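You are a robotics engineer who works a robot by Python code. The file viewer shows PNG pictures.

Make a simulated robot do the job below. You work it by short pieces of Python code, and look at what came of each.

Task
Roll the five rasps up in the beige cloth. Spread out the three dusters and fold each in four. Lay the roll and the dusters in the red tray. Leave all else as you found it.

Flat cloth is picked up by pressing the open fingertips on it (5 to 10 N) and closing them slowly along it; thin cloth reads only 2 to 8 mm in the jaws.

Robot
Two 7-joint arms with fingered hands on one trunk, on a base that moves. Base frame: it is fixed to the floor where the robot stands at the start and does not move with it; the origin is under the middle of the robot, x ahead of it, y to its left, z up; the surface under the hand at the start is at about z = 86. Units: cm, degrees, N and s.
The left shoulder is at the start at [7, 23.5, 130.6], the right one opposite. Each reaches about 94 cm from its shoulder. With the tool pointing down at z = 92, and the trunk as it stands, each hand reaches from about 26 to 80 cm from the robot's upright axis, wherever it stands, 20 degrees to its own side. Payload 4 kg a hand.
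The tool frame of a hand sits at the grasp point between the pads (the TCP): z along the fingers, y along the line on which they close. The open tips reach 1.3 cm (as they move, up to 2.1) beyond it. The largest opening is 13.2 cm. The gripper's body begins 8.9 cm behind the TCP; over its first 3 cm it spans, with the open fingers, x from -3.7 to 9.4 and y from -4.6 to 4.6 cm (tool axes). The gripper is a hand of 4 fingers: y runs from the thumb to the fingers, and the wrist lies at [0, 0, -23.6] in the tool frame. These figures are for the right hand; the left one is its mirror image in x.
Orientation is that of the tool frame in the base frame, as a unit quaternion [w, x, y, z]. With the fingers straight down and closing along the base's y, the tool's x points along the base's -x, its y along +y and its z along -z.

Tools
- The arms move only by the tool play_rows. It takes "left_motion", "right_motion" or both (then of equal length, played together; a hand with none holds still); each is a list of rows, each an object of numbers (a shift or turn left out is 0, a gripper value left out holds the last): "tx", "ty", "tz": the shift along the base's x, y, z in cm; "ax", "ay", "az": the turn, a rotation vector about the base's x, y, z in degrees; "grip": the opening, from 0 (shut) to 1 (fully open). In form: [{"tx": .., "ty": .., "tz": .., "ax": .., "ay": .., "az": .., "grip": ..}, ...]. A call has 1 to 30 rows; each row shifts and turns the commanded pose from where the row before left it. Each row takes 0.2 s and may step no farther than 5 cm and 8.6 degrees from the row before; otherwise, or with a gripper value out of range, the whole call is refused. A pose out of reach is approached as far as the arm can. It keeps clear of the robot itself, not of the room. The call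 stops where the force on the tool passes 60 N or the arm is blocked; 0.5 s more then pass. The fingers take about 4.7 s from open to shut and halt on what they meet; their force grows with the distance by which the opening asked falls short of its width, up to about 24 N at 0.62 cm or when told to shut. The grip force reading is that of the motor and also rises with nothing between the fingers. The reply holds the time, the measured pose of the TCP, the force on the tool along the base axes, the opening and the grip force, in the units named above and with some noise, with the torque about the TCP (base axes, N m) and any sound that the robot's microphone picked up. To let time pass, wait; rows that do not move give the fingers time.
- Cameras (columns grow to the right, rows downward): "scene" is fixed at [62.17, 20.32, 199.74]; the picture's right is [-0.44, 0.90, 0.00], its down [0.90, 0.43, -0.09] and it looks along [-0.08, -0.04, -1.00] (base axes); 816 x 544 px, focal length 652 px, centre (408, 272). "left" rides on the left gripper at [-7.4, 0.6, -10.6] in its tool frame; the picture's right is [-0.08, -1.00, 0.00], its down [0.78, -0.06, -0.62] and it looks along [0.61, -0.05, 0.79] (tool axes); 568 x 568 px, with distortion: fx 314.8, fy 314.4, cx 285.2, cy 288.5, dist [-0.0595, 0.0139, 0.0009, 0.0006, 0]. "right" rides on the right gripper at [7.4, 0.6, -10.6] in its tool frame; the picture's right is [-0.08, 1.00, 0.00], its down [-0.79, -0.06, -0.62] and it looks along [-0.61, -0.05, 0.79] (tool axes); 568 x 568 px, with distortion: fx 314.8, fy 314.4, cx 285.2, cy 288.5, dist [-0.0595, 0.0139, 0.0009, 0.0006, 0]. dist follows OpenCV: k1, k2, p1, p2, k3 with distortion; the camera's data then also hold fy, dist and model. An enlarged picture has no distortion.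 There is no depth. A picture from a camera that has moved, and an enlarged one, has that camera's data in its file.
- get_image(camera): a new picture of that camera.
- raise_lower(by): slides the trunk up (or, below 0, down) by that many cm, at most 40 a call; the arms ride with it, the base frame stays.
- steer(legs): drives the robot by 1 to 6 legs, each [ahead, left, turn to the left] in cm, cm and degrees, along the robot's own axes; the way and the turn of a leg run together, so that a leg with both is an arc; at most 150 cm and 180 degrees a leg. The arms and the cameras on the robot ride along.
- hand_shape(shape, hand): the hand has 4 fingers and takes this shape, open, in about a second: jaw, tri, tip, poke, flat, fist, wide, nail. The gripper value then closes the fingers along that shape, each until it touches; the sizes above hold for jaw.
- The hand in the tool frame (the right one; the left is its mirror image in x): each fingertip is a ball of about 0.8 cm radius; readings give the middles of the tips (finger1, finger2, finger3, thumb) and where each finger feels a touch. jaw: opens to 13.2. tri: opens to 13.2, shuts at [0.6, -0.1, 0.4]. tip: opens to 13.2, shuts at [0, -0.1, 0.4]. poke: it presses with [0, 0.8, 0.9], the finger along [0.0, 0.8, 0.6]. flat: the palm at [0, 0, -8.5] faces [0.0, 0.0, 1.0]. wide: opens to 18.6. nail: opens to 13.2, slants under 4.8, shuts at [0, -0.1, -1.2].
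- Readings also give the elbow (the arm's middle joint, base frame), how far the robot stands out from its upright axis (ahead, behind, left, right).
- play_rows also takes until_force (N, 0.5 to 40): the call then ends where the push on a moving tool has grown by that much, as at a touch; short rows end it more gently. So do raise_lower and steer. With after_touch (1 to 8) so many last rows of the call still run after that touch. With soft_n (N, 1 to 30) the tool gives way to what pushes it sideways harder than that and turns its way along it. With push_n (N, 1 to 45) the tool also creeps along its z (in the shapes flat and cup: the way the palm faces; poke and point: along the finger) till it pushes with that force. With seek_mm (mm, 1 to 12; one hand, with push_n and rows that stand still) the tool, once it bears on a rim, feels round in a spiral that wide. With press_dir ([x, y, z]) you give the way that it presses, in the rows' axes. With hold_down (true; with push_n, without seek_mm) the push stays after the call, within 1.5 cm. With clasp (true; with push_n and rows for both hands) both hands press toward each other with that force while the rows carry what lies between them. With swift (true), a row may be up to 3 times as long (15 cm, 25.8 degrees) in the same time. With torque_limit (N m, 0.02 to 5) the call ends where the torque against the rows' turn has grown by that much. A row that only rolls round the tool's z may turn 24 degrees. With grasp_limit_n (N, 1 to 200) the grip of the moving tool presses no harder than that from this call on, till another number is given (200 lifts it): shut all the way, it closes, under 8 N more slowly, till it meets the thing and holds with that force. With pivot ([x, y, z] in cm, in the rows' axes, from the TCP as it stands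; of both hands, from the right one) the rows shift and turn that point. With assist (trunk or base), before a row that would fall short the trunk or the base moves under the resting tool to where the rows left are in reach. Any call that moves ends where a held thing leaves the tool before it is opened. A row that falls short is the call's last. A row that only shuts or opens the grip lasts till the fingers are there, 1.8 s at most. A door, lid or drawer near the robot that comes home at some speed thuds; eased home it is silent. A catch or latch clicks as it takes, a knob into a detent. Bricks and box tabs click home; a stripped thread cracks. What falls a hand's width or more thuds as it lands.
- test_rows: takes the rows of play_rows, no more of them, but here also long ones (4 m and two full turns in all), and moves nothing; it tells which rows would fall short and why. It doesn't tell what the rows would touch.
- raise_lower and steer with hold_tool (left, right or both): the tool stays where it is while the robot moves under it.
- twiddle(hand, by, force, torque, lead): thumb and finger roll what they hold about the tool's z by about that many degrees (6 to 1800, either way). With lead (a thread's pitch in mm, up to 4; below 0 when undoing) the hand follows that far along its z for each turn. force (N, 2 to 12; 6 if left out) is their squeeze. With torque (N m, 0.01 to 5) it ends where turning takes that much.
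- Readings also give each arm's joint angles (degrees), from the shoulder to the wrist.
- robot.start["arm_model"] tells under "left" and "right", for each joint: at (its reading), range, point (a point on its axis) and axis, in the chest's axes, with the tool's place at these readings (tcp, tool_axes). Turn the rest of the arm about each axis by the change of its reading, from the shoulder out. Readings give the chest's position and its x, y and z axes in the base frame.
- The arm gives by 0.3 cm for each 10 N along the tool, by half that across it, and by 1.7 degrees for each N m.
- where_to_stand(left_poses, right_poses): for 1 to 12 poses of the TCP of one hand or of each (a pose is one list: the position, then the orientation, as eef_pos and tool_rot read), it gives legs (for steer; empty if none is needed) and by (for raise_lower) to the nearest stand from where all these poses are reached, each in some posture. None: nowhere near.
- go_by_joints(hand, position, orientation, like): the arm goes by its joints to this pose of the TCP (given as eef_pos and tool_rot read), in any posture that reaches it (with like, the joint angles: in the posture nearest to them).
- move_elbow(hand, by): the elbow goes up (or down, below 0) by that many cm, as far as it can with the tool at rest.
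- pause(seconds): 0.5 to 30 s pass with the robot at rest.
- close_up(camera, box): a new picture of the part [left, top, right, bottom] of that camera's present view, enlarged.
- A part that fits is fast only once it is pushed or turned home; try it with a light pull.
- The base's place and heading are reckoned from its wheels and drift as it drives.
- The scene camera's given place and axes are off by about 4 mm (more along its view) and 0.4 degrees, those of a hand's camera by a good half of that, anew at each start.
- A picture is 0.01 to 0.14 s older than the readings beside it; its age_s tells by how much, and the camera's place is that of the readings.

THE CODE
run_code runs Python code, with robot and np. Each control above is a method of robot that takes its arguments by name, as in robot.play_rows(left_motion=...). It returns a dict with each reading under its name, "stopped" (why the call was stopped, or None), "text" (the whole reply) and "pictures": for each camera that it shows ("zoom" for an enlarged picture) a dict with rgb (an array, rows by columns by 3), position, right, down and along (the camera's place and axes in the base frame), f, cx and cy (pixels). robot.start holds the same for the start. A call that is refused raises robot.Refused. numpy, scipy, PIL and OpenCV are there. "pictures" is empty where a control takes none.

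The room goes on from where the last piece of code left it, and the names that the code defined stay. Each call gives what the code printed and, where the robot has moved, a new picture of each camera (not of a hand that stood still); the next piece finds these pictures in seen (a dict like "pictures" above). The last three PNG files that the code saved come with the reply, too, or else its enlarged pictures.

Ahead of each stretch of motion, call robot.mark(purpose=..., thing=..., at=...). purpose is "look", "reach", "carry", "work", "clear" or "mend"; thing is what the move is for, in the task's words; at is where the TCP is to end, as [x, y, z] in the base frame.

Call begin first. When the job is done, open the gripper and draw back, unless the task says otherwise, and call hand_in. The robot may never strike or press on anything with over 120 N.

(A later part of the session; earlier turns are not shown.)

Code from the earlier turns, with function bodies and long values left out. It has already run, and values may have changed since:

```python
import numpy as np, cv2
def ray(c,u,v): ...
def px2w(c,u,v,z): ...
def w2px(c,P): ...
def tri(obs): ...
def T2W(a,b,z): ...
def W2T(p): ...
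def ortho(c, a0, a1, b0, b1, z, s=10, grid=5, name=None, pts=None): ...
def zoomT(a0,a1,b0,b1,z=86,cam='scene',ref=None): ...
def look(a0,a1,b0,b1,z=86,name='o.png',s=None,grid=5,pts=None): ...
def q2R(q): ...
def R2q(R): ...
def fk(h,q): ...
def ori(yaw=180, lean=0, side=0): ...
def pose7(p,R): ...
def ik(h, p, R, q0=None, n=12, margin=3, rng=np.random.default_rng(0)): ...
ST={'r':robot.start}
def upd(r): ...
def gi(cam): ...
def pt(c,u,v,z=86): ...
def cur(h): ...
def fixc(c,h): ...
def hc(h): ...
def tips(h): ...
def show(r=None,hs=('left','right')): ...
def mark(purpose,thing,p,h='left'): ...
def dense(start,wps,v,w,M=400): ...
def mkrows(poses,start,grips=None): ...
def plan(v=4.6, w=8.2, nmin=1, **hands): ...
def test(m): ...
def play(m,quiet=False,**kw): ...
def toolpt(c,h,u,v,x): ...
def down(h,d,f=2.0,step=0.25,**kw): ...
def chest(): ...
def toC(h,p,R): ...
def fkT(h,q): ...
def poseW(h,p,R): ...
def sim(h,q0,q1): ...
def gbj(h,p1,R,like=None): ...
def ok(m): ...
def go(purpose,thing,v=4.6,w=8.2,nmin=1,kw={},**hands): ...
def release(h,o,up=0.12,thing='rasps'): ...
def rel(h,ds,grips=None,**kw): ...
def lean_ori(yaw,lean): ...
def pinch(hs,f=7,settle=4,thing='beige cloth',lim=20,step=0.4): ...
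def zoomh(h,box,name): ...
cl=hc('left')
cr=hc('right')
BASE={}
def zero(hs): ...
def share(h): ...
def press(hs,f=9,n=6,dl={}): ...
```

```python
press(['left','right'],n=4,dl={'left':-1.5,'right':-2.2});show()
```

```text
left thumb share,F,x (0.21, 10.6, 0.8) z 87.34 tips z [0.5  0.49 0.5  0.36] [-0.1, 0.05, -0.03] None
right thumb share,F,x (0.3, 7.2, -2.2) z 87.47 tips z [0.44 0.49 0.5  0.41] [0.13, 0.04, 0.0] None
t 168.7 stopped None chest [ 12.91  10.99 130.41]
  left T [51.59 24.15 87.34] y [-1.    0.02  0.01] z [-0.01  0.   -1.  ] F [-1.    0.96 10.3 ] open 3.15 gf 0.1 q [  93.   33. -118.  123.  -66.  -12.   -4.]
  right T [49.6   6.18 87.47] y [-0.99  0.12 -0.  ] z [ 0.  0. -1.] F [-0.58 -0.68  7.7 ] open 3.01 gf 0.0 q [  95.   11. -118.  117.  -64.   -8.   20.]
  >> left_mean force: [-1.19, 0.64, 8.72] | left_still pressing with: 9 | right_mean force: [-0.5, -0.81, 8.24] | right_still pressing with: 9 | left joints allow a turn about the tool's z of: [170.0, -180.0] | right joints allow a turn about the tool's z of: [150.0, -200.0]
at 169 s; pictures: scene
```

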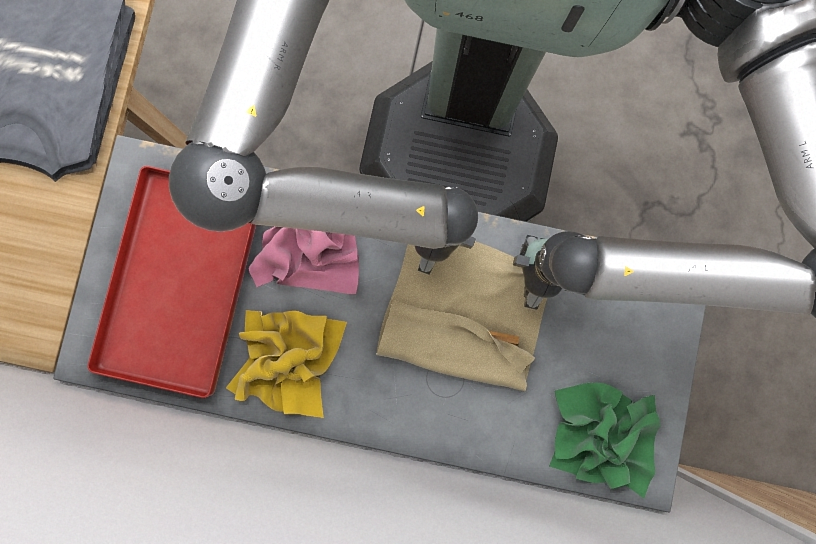

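```python
def pinch(hs,f=9,settle=1,thing='beige cloth',lim=12,step=0.4,dl={}):
    seqs={}
    for h in hs:
        o=ST['r'][h+'_opening'];g=[]
        while o-step>1.25: o-=step;g.append(o)
        seqs[h]=g
    n=max(len(g) for g in seqs.values());m={}
    for h in hs:
        R=q2R(ST['r'][h+'_tool_rot']);a=R[:,0]*dl.get(h,0);a=a*(-1 if (np.cross(R[:,0],-R[:,1])@R[:,2])<0 else 1)
        g=seqs[h];rows=[dict(ax=float(a[0]),ay=float(a[1]),az=float(a[2]))]+[{'tz':0}]*(settle-1+n-len(g))+[{'grip':x/13.2} for x in g]+[{'grip':0}]*3;m[h+'_motion']=rows
    mark('work',thing,cur(hs[0])[0],hs[0])
    r=upd(robot.play_rows(**m,push_n=f,grasp_limit_n=lim));show(r,hs)
    for h in hs: print(h,r[h+'_fingertips'])
    return r
pinch(['left','right'],dl={'left':0.45,'right':0.3})
zoomh('right',[170,150,390,370],'a.png');zoomh('left',[190,150,410,370],'b.png')
```

```text
t 171.1 stopped stopped in row 6 (right hand): the held thing left the tool; the commanded pose is now the measured one chest [ 12.99  10.96 130.41]
  left T [51.58 24.1  87.25] y [-1.    0.02  0.01] z [-0.01 -0.   -1.  ] F [0.19 0.37 2.2 ] open 1.0 gf 12.1 q [  93.   33. -118.  123.  -66.  -11.   -5.]
  right T [49.55  6.22 87.47] y [-0.99  0.12  0.  ] z [-0. -0. -1.] F [-1.11 -0.35  6.7 ] open 0.36 gf 0.1 q [  95.   11. -118.  117.  -64.   -8.   20.]
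  >> left_mean force: [-1.45, 0.03, 7.06] | right_mean force: [-0.6, -0.68, 6.53] | left joints allow a turn about the tool's z of: [170.0, -180.0] | right joints allow a turn about the tool's z of: [150.0, -200.0] | stopped in row 6 (right hand): the held thing left the tool; the commanded pose is now the measured one
left [[-2.41, 1.03, 0.28], [-0.04, 1.24, 0.36], [2.43, 0.91, 0.36], [0.07, -0.45, 0.04]]
right [[2.25, 1.02, 0.51], [-0.06, 1.03, 0.42], [-2.28, 1.1, 0.49], [0.0, -0.87, 0.33]]
at 172 s; pictures: scene, right, left, a.png, b.png
```

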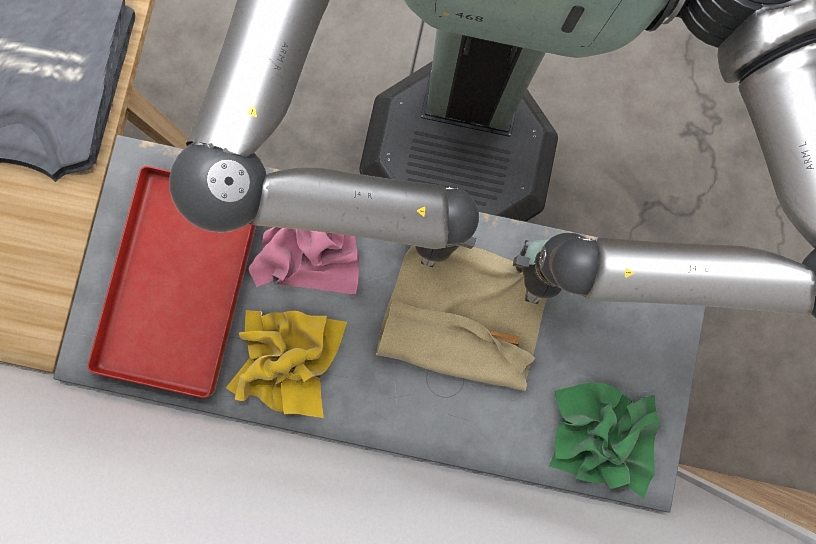

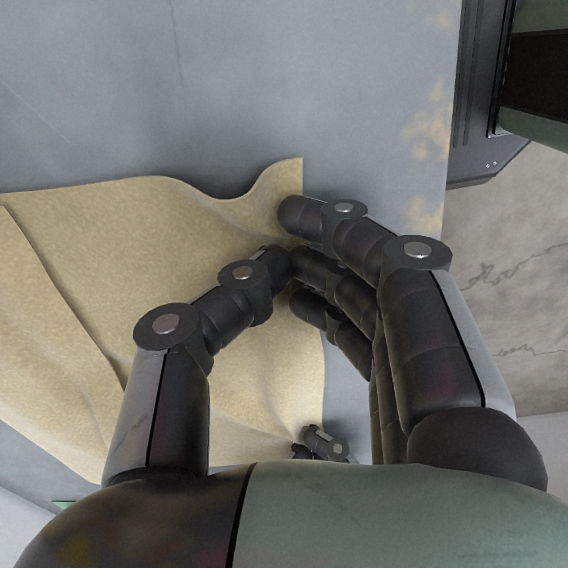

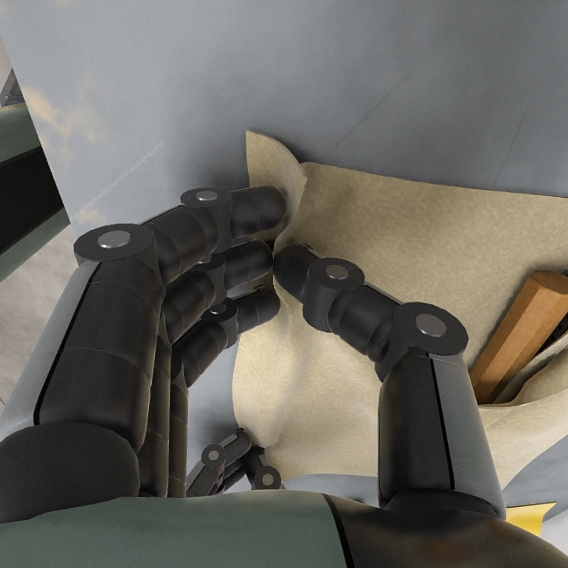

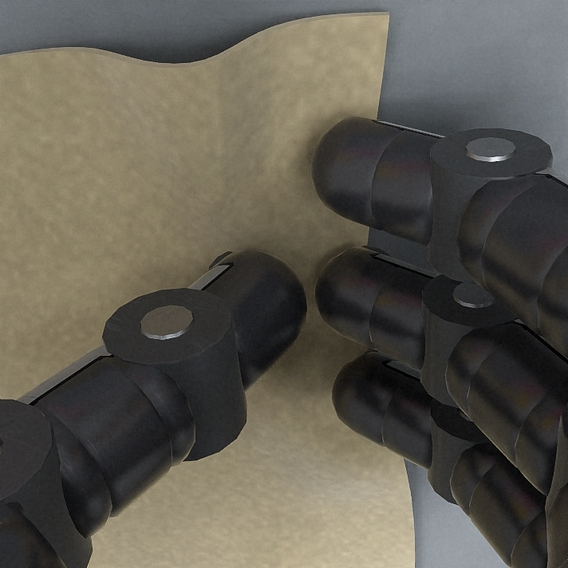

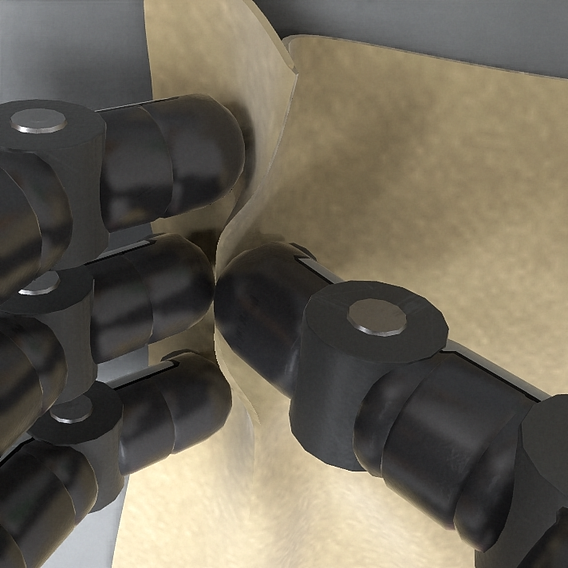

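```python
go('mend','beige cloth',v=0.5,nmin=7,left=[([51.6,24.1,88.9],None)],right=[([49.6,6.2,88.3],None),([50.9,6.0,89.0],ori(175,0),3.5)])
cl=hc('left');cr=hc('right')
zoomh('left',[190,130,410,350],'a.png');b=ortho(cr,41,60,-4,17,86.1,s=28,grid=1,name='b.png');print(tips('left'),tips('right'))
c,_=look(42,78,-4,34,z=87,name='c.png',grid=2)
```

```text
t 174.1 stopped None chest [ 13.08  11.   130.41]
  left T [51.61 24.13 88.82] y [-1.    0.02  0.01] z [-0.01 -0.   -1.  ] F [ 0.14  0.17 -0.8 ] open 0.03 gf 12.0 q [  94.   33. -117.  124.  -68.  -10.   -3.]
  right T [50.98  5.97 88.81] y [-1.    0.09  0.  ] z [-0. -0. -1.] F [-0.44  0.31  0.6 ] open 3.4 gf 0.1 q [  97.   12. -117.  117.  -65.   -5.   17.]
  >> left joints allow a turn about the tool's z of: [170.0, -180.0] | right joints allow a turn about the tool's z of: [160.0, -200.0]
[[51.25 26.39 88.48]
 [50.3  24.18 88.18]
 [51.31 21.78 88.65]
 [51.93 24.16 88.73]] [[48.33  3.89 88.16]
 [48.52  6.2  88.22]
 [48.76  8.44 88.27]
 [53.67  5.78 88.39]]
at 174 s; pictures: scene, right, left, a.png, b.png, c.png
```

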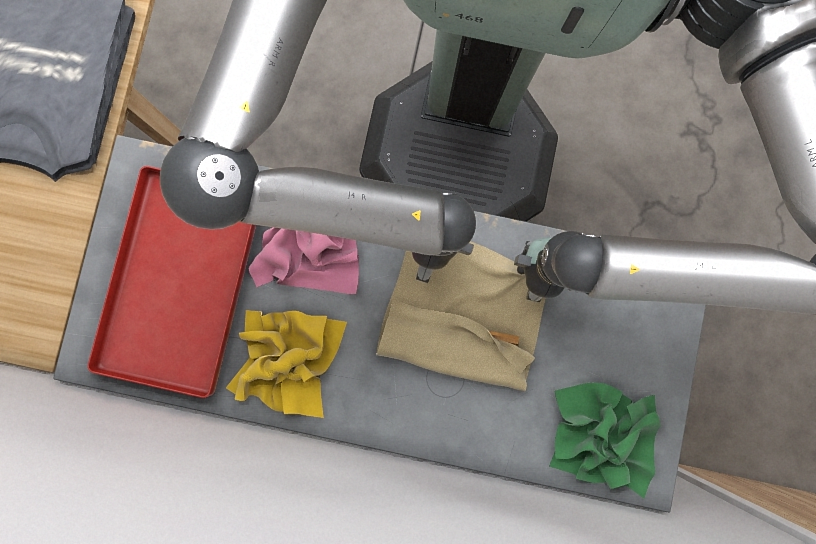

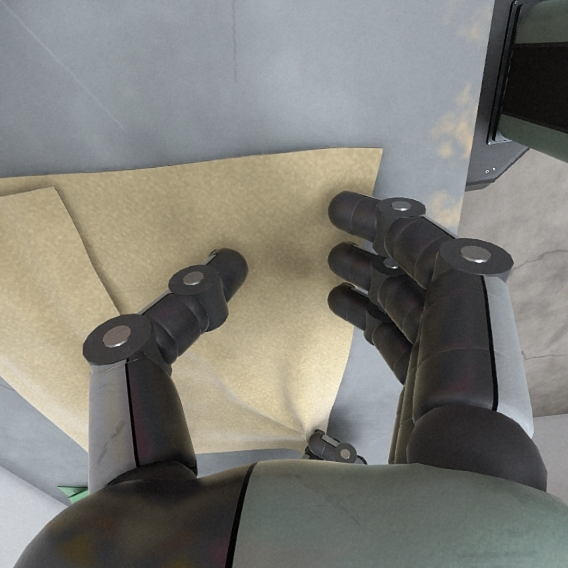

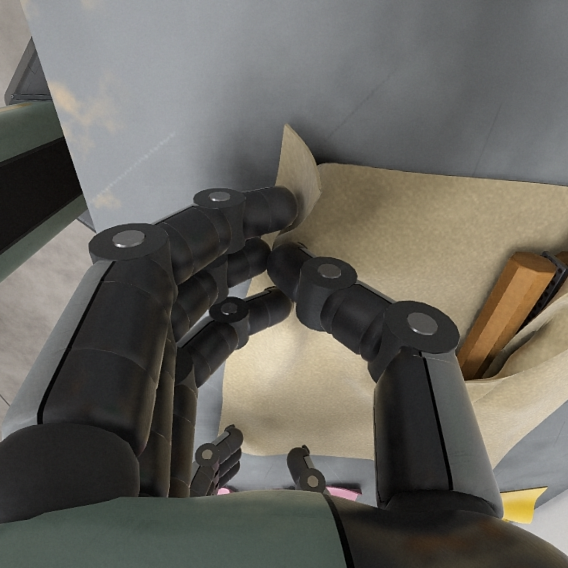

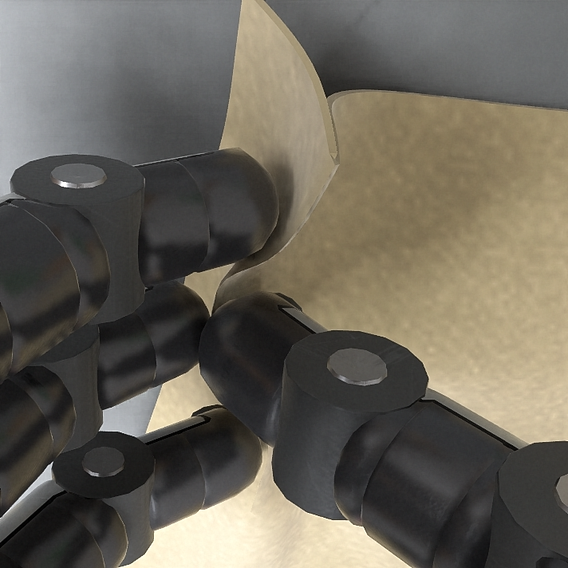

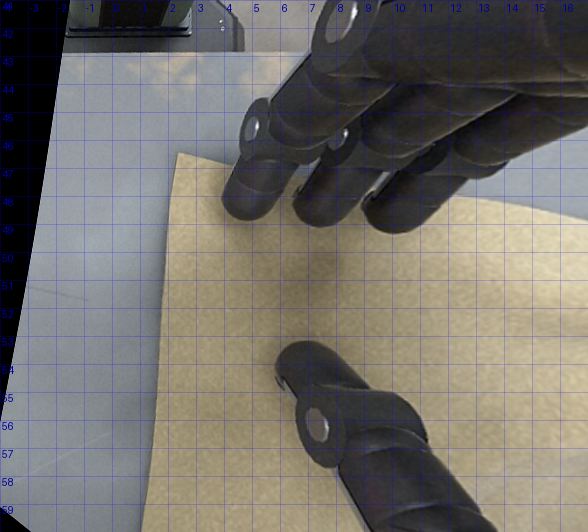

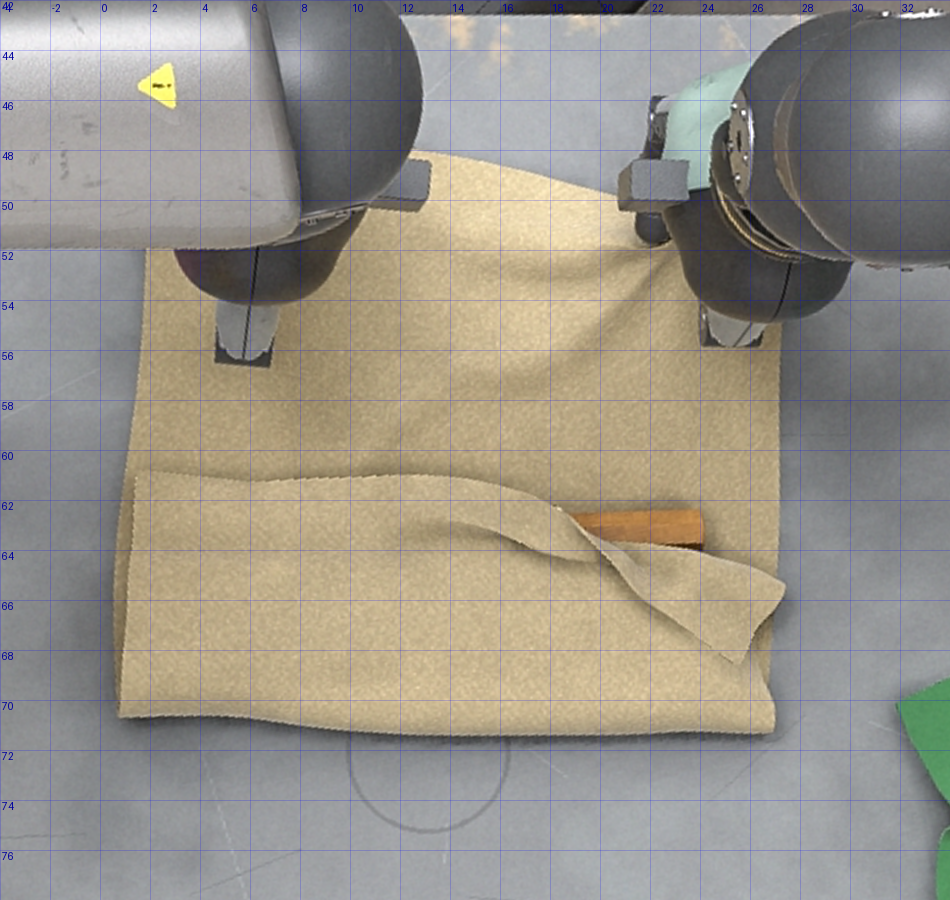

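```python
zero(['right'])
go('mend','beige cloth',v=1.0,right=[([50.2,6.3,87.7],ori(171,0))])
press(['right'],f=11,n=4)
def pinch2(hs,f=10,thing='beige cloth',lim=12,step=0.45,stay={},dl={},tail=3):
    # stay[h]=+1: thumb stays put, -1: fingers stay put, 0: both come in
    seqs={}
    for h in hs:
        o=ST['r'][h+'_opening'];g=[o]
        while o-step>1.25: o-=step;g.append(o)
        seqs[h]=g
    n=max(len(g) for g in seqs.values());m={}
    for h in hs:
        R=q2R(ST['r'][h+'_tool_rot']);a=R[:,0]*dl.get(h,0);a=a*(-1 if (np.cross(R[:,0],-R[:,1])@R[:,2])<0 else 1)
        u=-R[:,1]*stay.get(h,0)/2;u[2]=0
        g=seqs[h];rows=[dict(ax=float(a[0]),ay=float(a[1]),az=float(a[2]))]+[{'tz':0}]*(n-len(g))
        for i in range(1,len(g)): d=u*(g[i-1]-g[i]);rows.append(dict(tx=float(d[0]),ty=float(d[1]),grip=g[i]/13.2))
        d=u*(g[-1]-0.3)/2
        rows+=[dict(tx=float(d[0]),ty=float(d[1]),grip=0)]*2+[{'grip':0}]*(tail-1);m[h+'_motion']=rows
    mark('work',thing,cur(hs[0])[0],hs[0])
    r=upd(robot.play_rows(**m,push_n=f,grasp_limit_n=lim));show(r,hs)
    for h in hs: print(h,r[h+'_fingertips'])
    return r
s=share('right')[0]
pinch2(['right'],f=11,stay={'right':1},dl={'right':float(np.clip((0.33-s)*2.0,-1,1))})
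zoomh('right',[170,130,410,370],'a.png')
```

```text
t 175.4 stopped None chest [ 13.07  10.98 130.42]
  right T [50.18  6.32 87.65] y [-0.99  0.16 -0.01] z [ 0.01  0.   -1.  ] F [-0.42  0.41  1.  ] open 3.4 gf 0.1 q [  95.   12. -117.  117.  -64.   -8.   22.]
  >> right joints allow a turn about the tool's z of: [150.0, -200.0]
right thumb share,F,x (0.36, 9.7, -0.6) z 87.47 tips z [0.48 0.54 0.53 0.27] [0.0, -0.03, 0.0] None
t 178.9 stopped None chest [ 12.98  11.   130.44]
  right T [51.8   6.15 87.54] y [-0.99  0.16 -0.  ] z [ 0.01  0.01 -1.  ] F [-1.45 -0.06 14.8 ] open 0.0 gf 3.2 q [  95.   12. -117.  114.  -64.   -6.   18.]
  >> left_mean force: [0.04, 0.23, -0.56] | right_mean force: [-1.74, -0.35, 11.9] | right joints allow a turn about the tool's z of: [160.0, -200.0]
right [[2.46, 0.38, 0.59], [-0.01, 0.95, 0.61], [-2.32, 0.42, 0.61], [-0.06, -0.67, 0.48]]
at 179 s; pictures: scene, right, a.png
```

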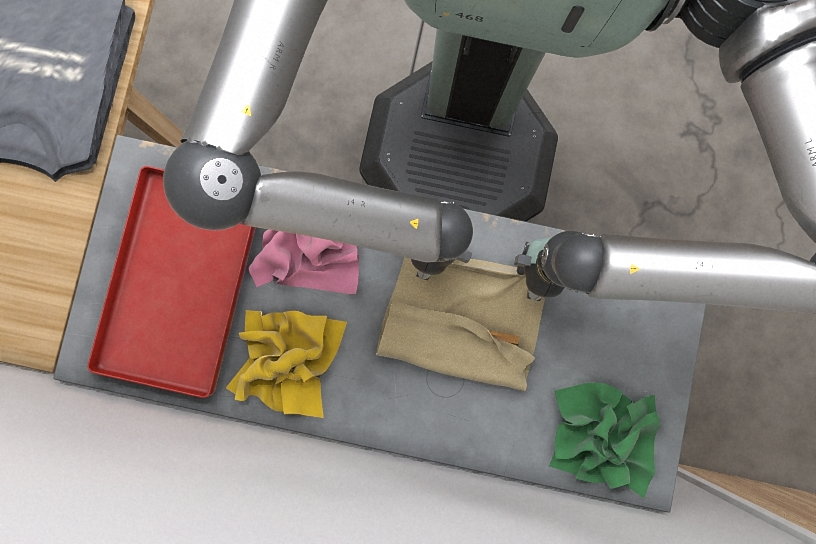

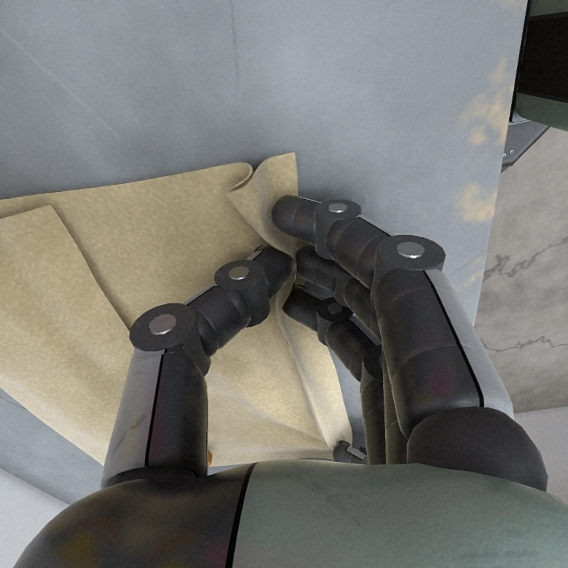

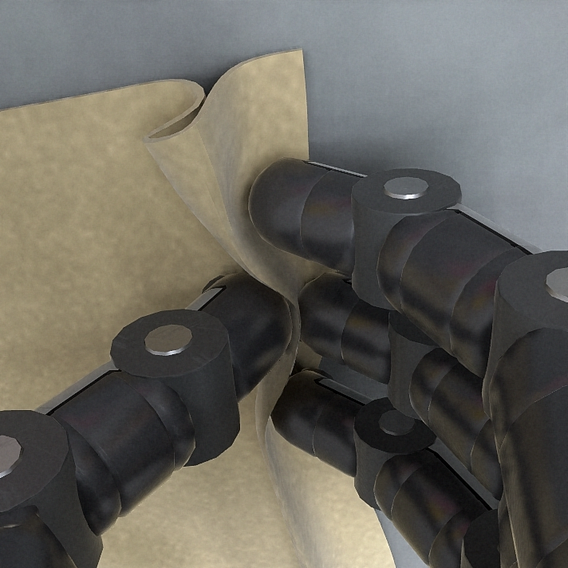

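```python
r=upd(robot.play_rows(right_motion=[{'tz':0.3,'grip':0},{'grip':0},{'grip':0}],grasp_limit_n=14));show(r,['right'])
go('work','beige cloth',v=2.0,w=5,left=[([53,24.0,91.5],None),([57.5,23.8,95.5],None),([63,23.5,96.6],ori(180,-3)),([69.5,23.3,94],ori(180,-8))],right=[([53,6.0,91.2],None),([57.5,5.8,95.5],None),([63,5.5,96.6],ori(177,-3)),([69.5,5.3,94],ori(179,-8))])
c,_=look(50,84,-4,34,z=88,name='c.png',grid=2)
```

```text
t 180.2 stopped None chest [ 13.06  10.98 130.42]
  right T [51.84  6.12 87.56] y [-0.99  0.16 -0.  ] z [ 0.01  0.01 -1.  ] F [0.94 0.9  5.8 ] open 0.0 gf 14.0 q [  95.   13. -117.  114.  -64.   -6.   18.]
  >> left_mean force: [0.27, -0.79, -0.51] | right_mean force: [0.3, 1.02, 6.28] | right joints allow a turn about the tool's z of: [160.0, -200.0]
t 183.5 stopped None chest [ 13.21  10.99 130.36]
  left T [69.47 23.34 93.99] y [-0.99 -0.    0.14] z [-0.14  0.   -0.99] F [-0.08 -1.63 -0.1 ] open 0.0 gf 12.2 q [ 101.   19. -119.   81.  -70.   21.  -29.]
  right T [69.39  5.34 93.76] y [-0.99  0.01  0.14] z [-0.14 -0.01 -0.99] F [-0.6  2.2  0.4] open 0.0 gf 14.8 q [ 101.    5. -120.   72.  -69.   26.  -22.]
  >> left joints allow a turn about the tool's z of: [150.0, -200.0] | right joints allow a turn about the tool's z of: [200.0, -170.0]
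at 183 s; pictures: scene, right, left, c.png
```

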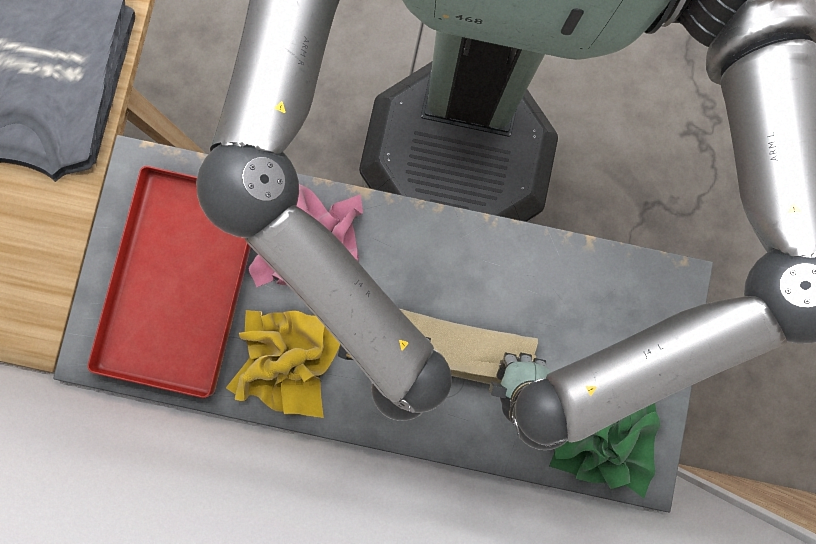

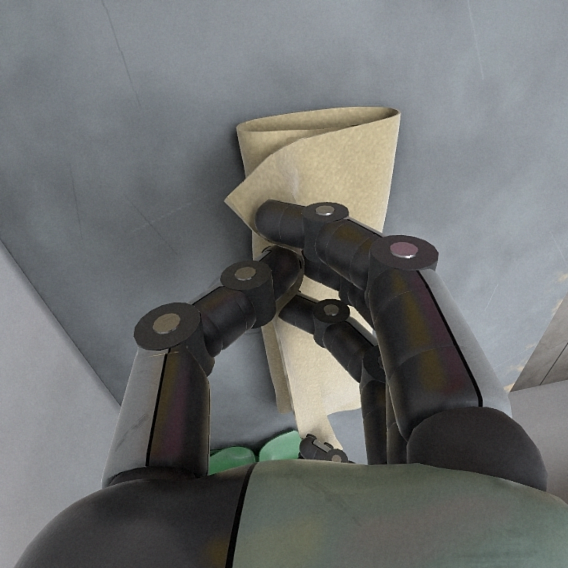

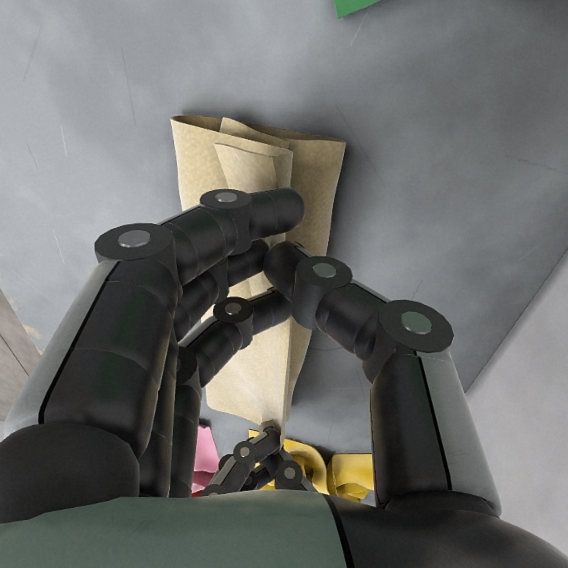

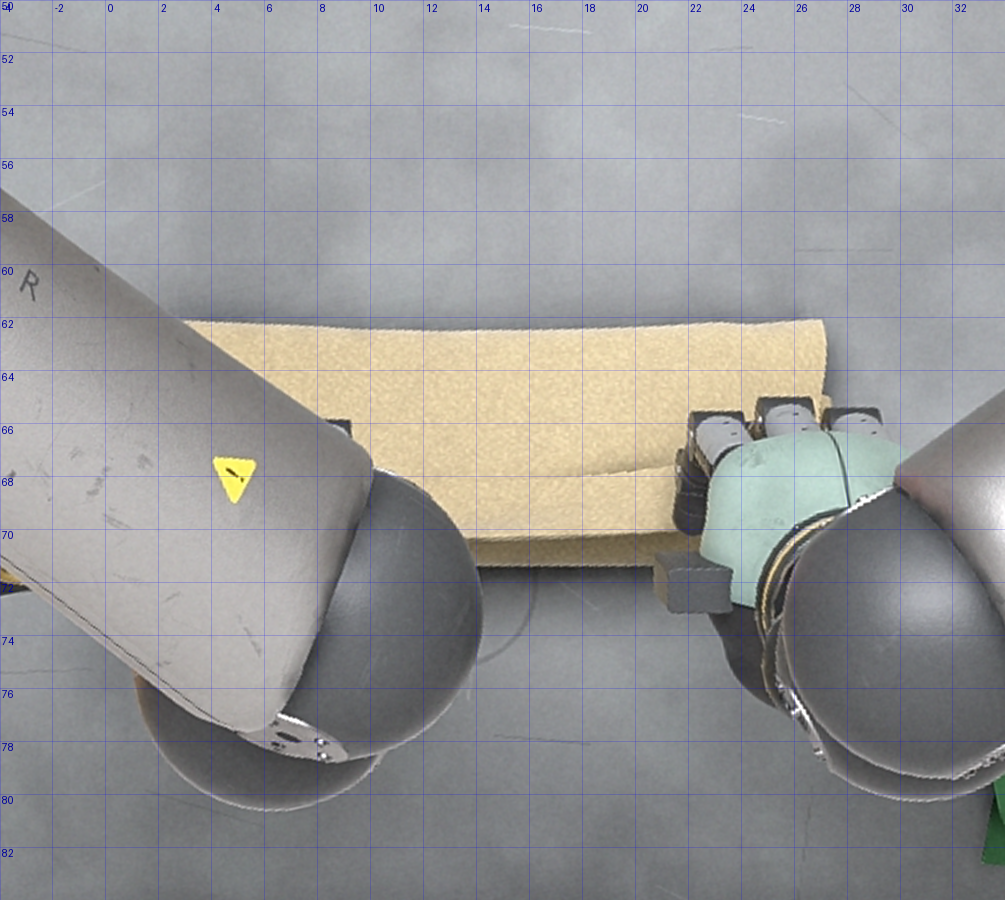

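```python
go('work','beige cloth',v=1.0,w=4,left=[([72.5,23.15,92.0],None),([75.2,23.1,90.6],ori(180,-8))],right=[([72.5,5.5,91.9],None),([75.2,5.6,90.6],ori(180,-8))])
c,_=look(56,84,-4,34,z=87.5,name='c.png',grid=2)
cl=hc('left');cr=hc('right')
ortho(cl,58,82,12,32,87.5,s=28,grid=1,name='a.png');ortho(cr,58,82,-4,16,87.5,s=28,grid=1,name='b.png');
```

```text
t 186.5 stopped None chest [ 13.23  11.   130.36]
  left T [75.2  23.1  90.55] y [-0.99 -0.    0.14] z [-0.14  0.   -0.99] F [-0.34  0.29 -0.4 ] open 0.0 gf 12.1 q [  96.    9. -124.   59.  -69.   28.  -39.]
  right T [75.2   5.54 90.58] y [-0.99  0.01  0.14] z [-0.14  0.   -0.99] F [-1.05  0.77  0.5 ] open 0.0 gf 14.0 q [  95.   -6. -130.   47.  -66.   37.  -33.]
  >> left joints allow a turn about the tool's z of: [150.0, -220.0] | right joints allow a turn about the tool's z of: [220.0, -150.0]
at 187 s; pictures: scene, right, left, c.png, a.png, b.png
```

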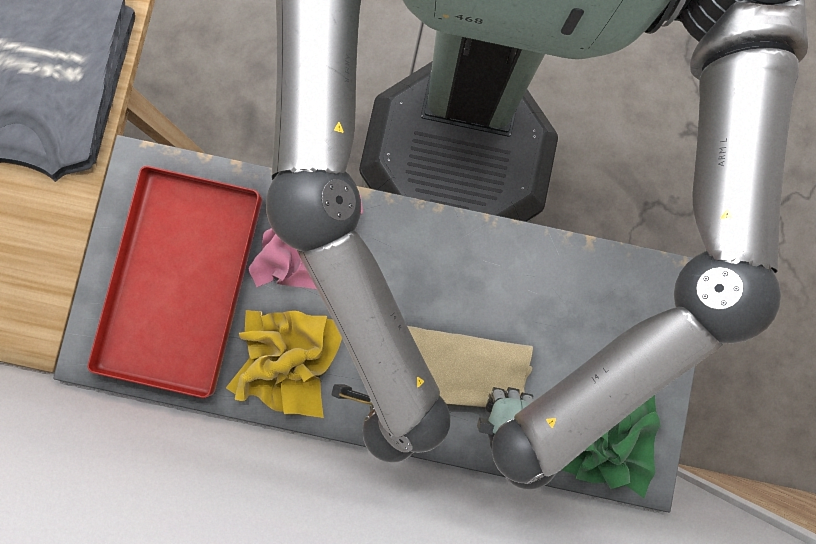

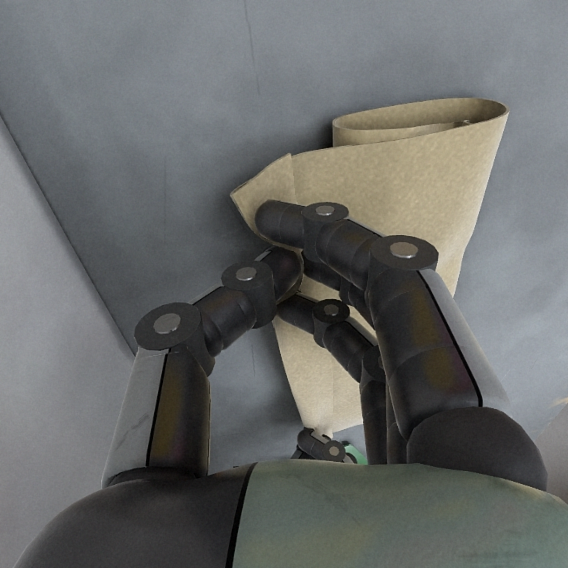

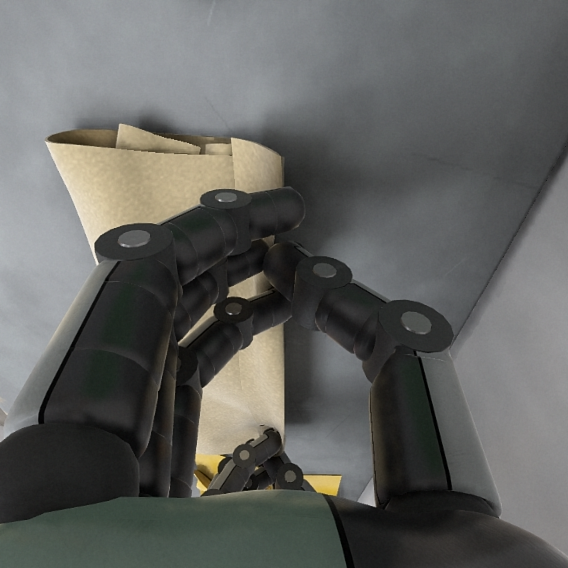

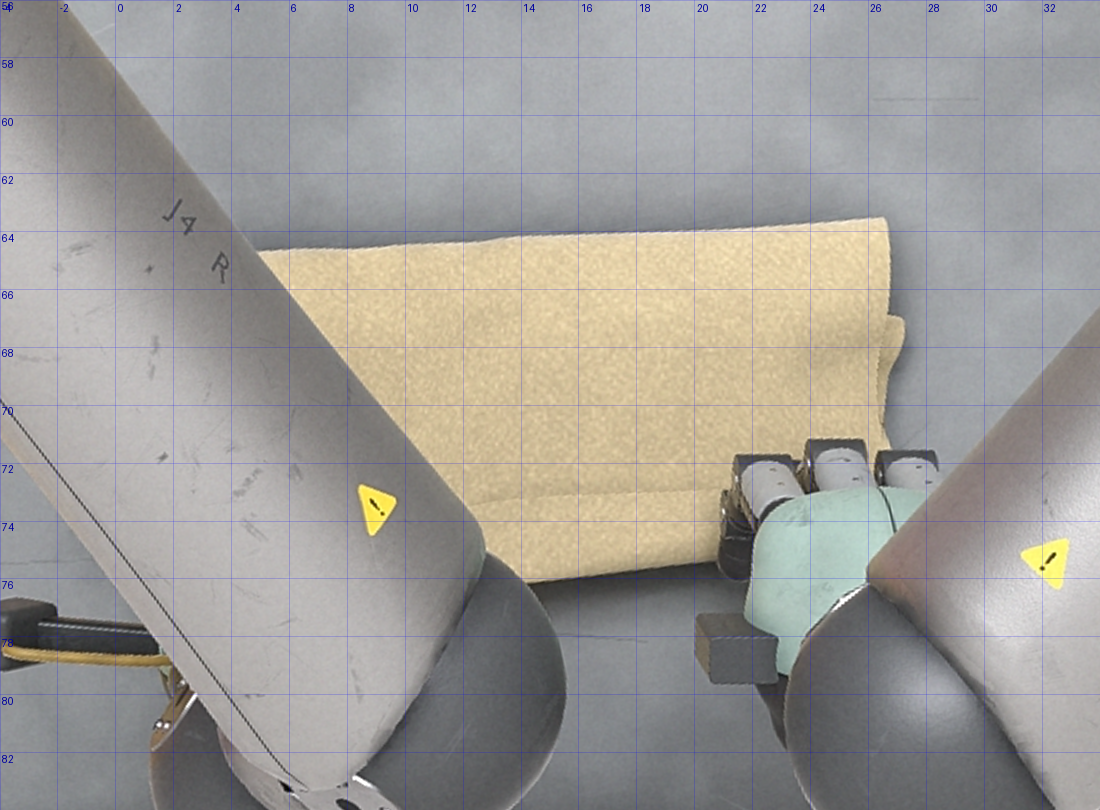

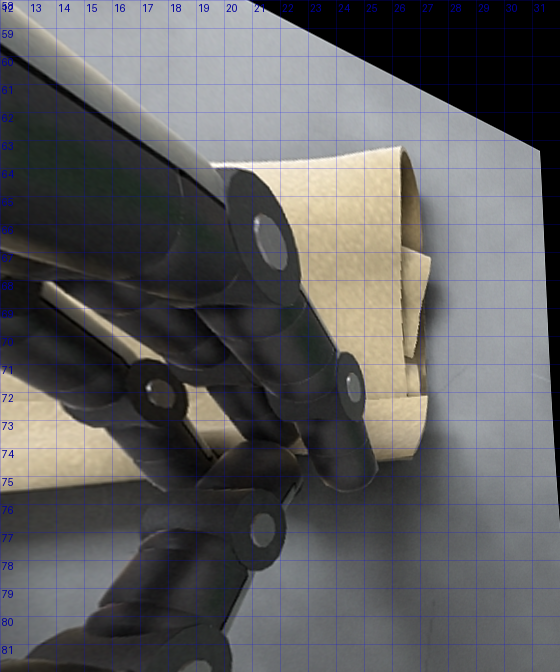

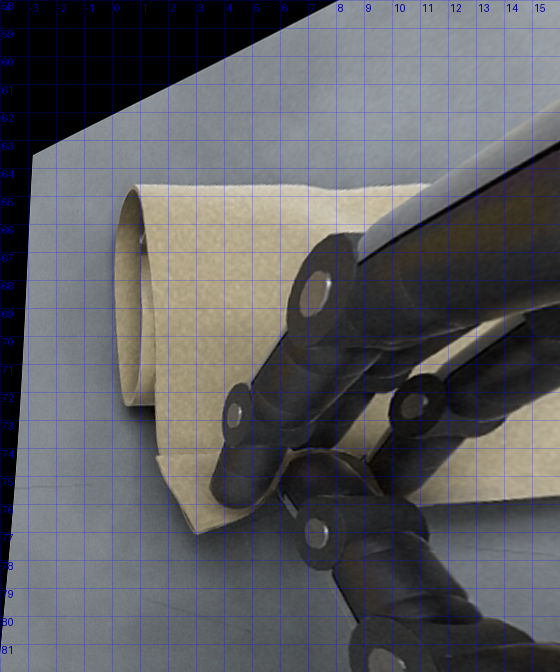

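```python
go('work','beige cloth',v=0.9,w=4,left=[([76.2,23.1,89.6],None),([76.0,23.1,88.3],ori(180,-8))],right=[([75.6,5.55,89.6],None),([75.3,5.55,88.3],ori(180,-8))])
mark('clear','beige cloth',[76,23.1,88.3])
r=upd(robot.play_rows(left_motion=[{'grip':2.2/13.2}],right_motion=[{'grip':2.2/13.2}]));show()
go('reach','roll',v=1.6,nmin=14,left=[([76.6,23.1,91.5],None,3),([73,22,93.6],ori(180,-2),10.5),([68.8,21,93],ori(180,0),10.5)],right=[([75.9,5.55,91.5],None,3),([73,6,93.6],ori(180,-2),10.5),([68.9,6.5,93],ori(180,0),10.5)])
c,_=look(56,84,-4,34,z=87.5,name='c.png',grid=2)
cl=hc('left');cr=hc('right')
ortho(cl,58,82,12,32,87.3,s=28,grid=1,name='a.png');ortho(cr,58,82,-4,16,87.3,s=28,grid=1,name='b.png');
```

```text
t 188.2 stopped None chest [ 13.23  10.99 130.36]
  left T [76.01 23.15 88.21] y [-0.99  0.01  0.14] z [-0.14  0.   -0.99] F [-0.19  0.05 -0.3 ] open 0.0 gf 11.8 q [  93.    6. -126.   52.  -67.   29.  -42.]
  right T [75.35  5.48 88.28] y [-0.99 -0.01  0.14] z [-0.14  0.   -0.99] F [-0.61  0.46  0.9 ] open 0.0 gf 13.7 q [  92.   -8. -132.   43.  -65.   38.  -34.]
  >> left joints allow a turn about the tool's z of: [140.0, -230.0] | right joints allow a turn about the tool's z of: [230.0, -150.0]
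t 189.2 stopped None chest [ 13.24  10.97 130.36]
  left T [76.02 23.13 88.23] y [-0.99  0.01  0.14] z [-0.14  0.   -0.99] F [-0.14 -0.17 -0.2 ] open 2.01 gf 0.1 q [  93.    6. -126.   52.  -67.   29.  -42.]
  right T [75.38  5.47 88.3 ] y [-0.99 -0.    0.14] z [-0.14  0.   -0.99] F [-0.37  0.19  1.  ] open 2.28 gf 0.1 q [  92.   -8. -132.   43.  -65.   38.  -34.]
  >> left_mean force: [-0.2, 0.03, -0.26] | right_mean force: [-0.43, 0.25, 0.87] | left joints allow a turn about the tool's z of: [140.0, -230.0] | right joints allow a turn about the tool's z of: [230.0, -150.0]
t 193.0 stopped None chest [ 13.16  10.98 130.19]
  left T [68.74 21.   93.01] y [-1.  0. -0.] z [ 0. -0. -1.] F [-0.27  0.17 -0.3 ] open 10.35 gf 0.1 q [ 101.   21. -118.   91.  -66.   10.  -20.]
  right T [68.88  6.55 93.09] y [-1.  0.  0.] z [-0. -0. -1.] F [-0.24 -0.15  0.9 ] open 10.39 gf 0.0 q [ 101.    8. -117.   82.  -66.   14.  -15.]
  >> left joints allow a turn about the tool's z of: [160.0, -200.0] | right joints allow a turn about the tool's z of: [190.0, -170.0]
at 193 s; pictures: scene, right, left, c.png, a.png, b.png
```

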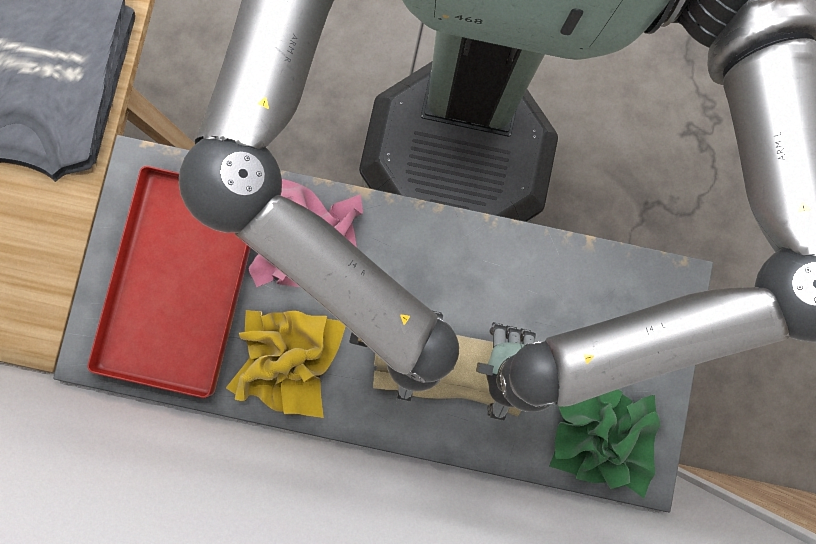

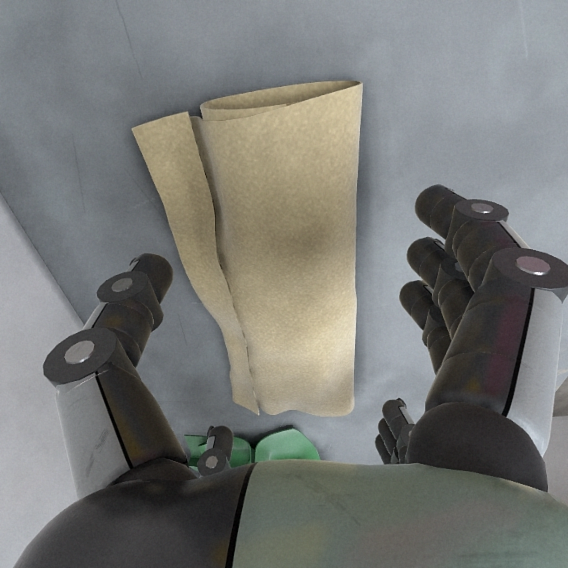

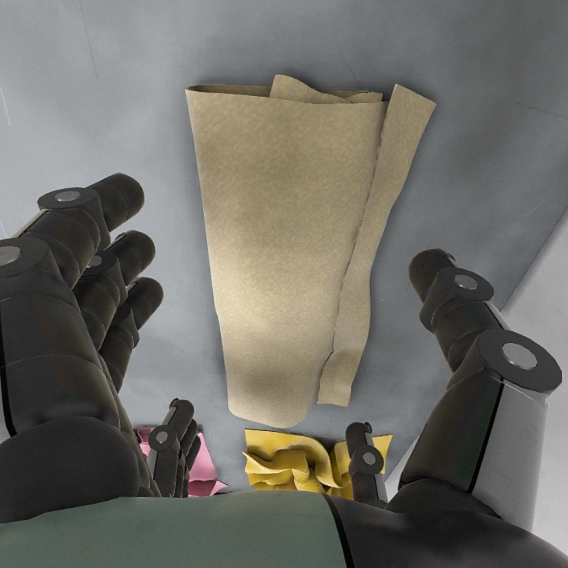

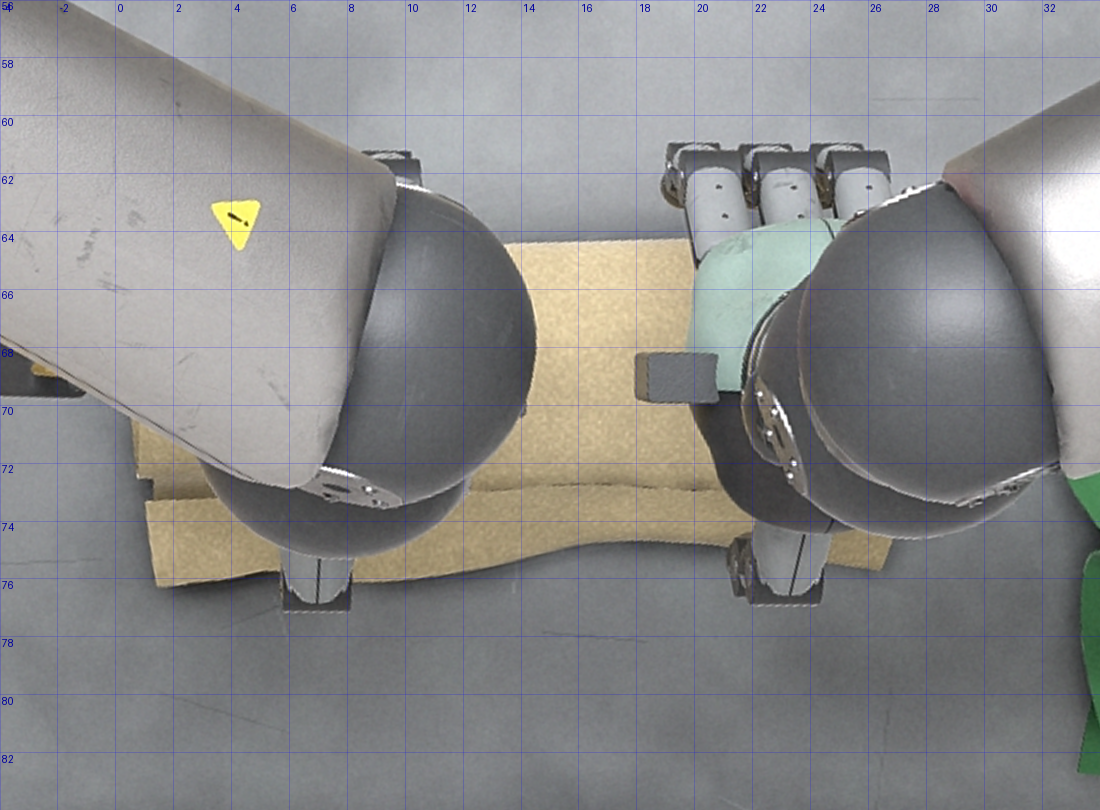

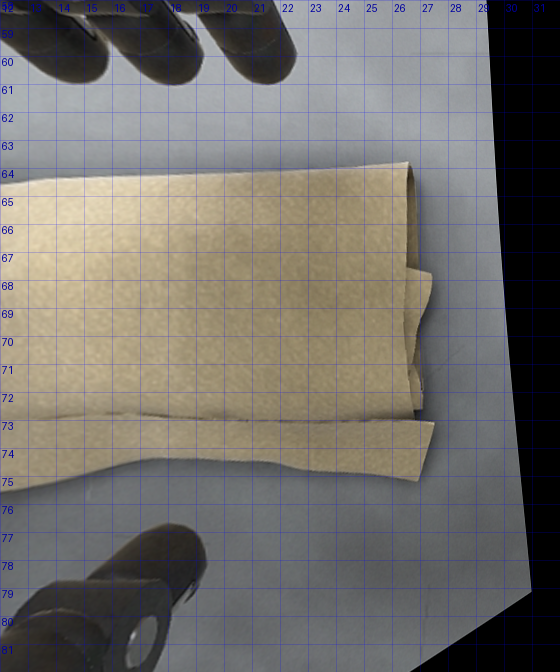

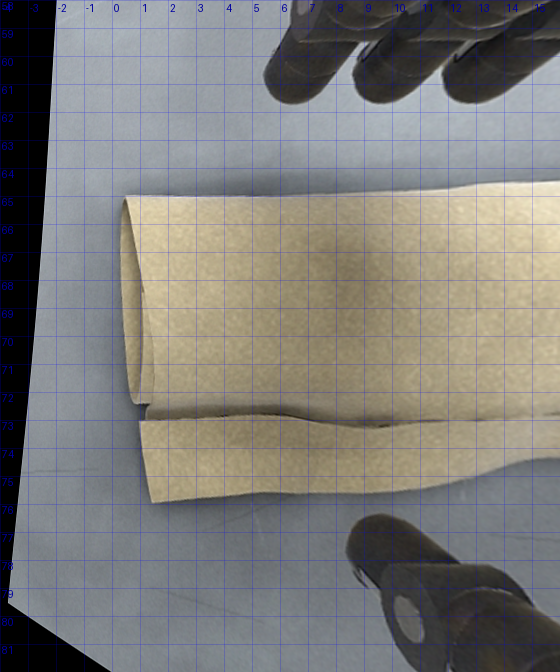

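```python
go('reach','roll',v=1.6,left=[([68.45,21,89],ori(181.5,2.5),9.6),([68.4,21,87.45],ori(181.5,2.5),9.6)],right=[([68.75,6.5,89.2],ori(180.5,2.5),8.8),([68.7,6.5,87.7],ori(180.5,2.5),8.8)])
mark('work','roll',[68.4,21,87.45])
r=upd(robot.play_rows(left_motion=[{'grip':5.0/13.2}],right_motion=[{'grip':5.0/13.2}],grasp_limit_n=9));show();print(tips('left'),tips('right'))
```

```text
t 194.8 stopped None chest [ 13.18  10.97 130.42]
  left T [68.4  21.01 87.5 ] y [-1.   -0.03 -0.04] z [ 0.04 -0.   -1.  ] F [-0.37  0.19 -0.2 ] open 9.54 gf 0.2 q [  95.   20. -120.   90.  -61.    2.  -19.]
  right T [68.68  6.5  87.72] y [-1.   -0.01 -0.04] z [ 0.04  0.   -1.  ] F [-0.29  0.07  0.6 ] open 8.74 gf 0.1 q [  96.    7. -120.   82.  -61.    7.  -15.]
  >> left joints allow a turn about the tool's z of: [160.0, -200.0] | right joints allow a turn about the tool's z of: [200.0, -170.0]
t 196.5 stopped None chest [ 13.22  10.97 130.42]
  left T [68.43 21.   87.49] y [-1.   -0.03 -0.04] z [ 0.04 -0.   -1.  ] F [ 0.39 -0.09  0.  ] open 5.17 gf 9.0 q [  95.   20. -120.   90.  -61.    2.  -19.]
  right T [68.72  6.49 87.72] y [-1.   -0.01 -0.04] z [ 0.04  0.   -1.  ] F [ 0.97 -0.24  0.3 ] open 5.07 gf 8.3 q [  96.    7. -120.   82.  -61.    7.  -15.]
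  >> left_mean force: [-0.21, 0.22, 0.06] | right_mean force: [-0.21, -0.05, 0.42] | left joints allow a turn about the tool's z of: [160.0, -200.0] | right joints allow a turn about the tool's z of: [200.0, -170.0]
[[65.31 23.19 86.83]
 [65.29 20.87 86.8 ]
 [65.26 18.71 86.77]
 [72.03 21.09 87.32]] [[65.67  4.16 87.1 ]
 [65.69  6.43 87.03]
 [65.7   8.72 87.08]
 [72.46  6.55 87.61]]
at 197 s; pictures: scene, right, left
```

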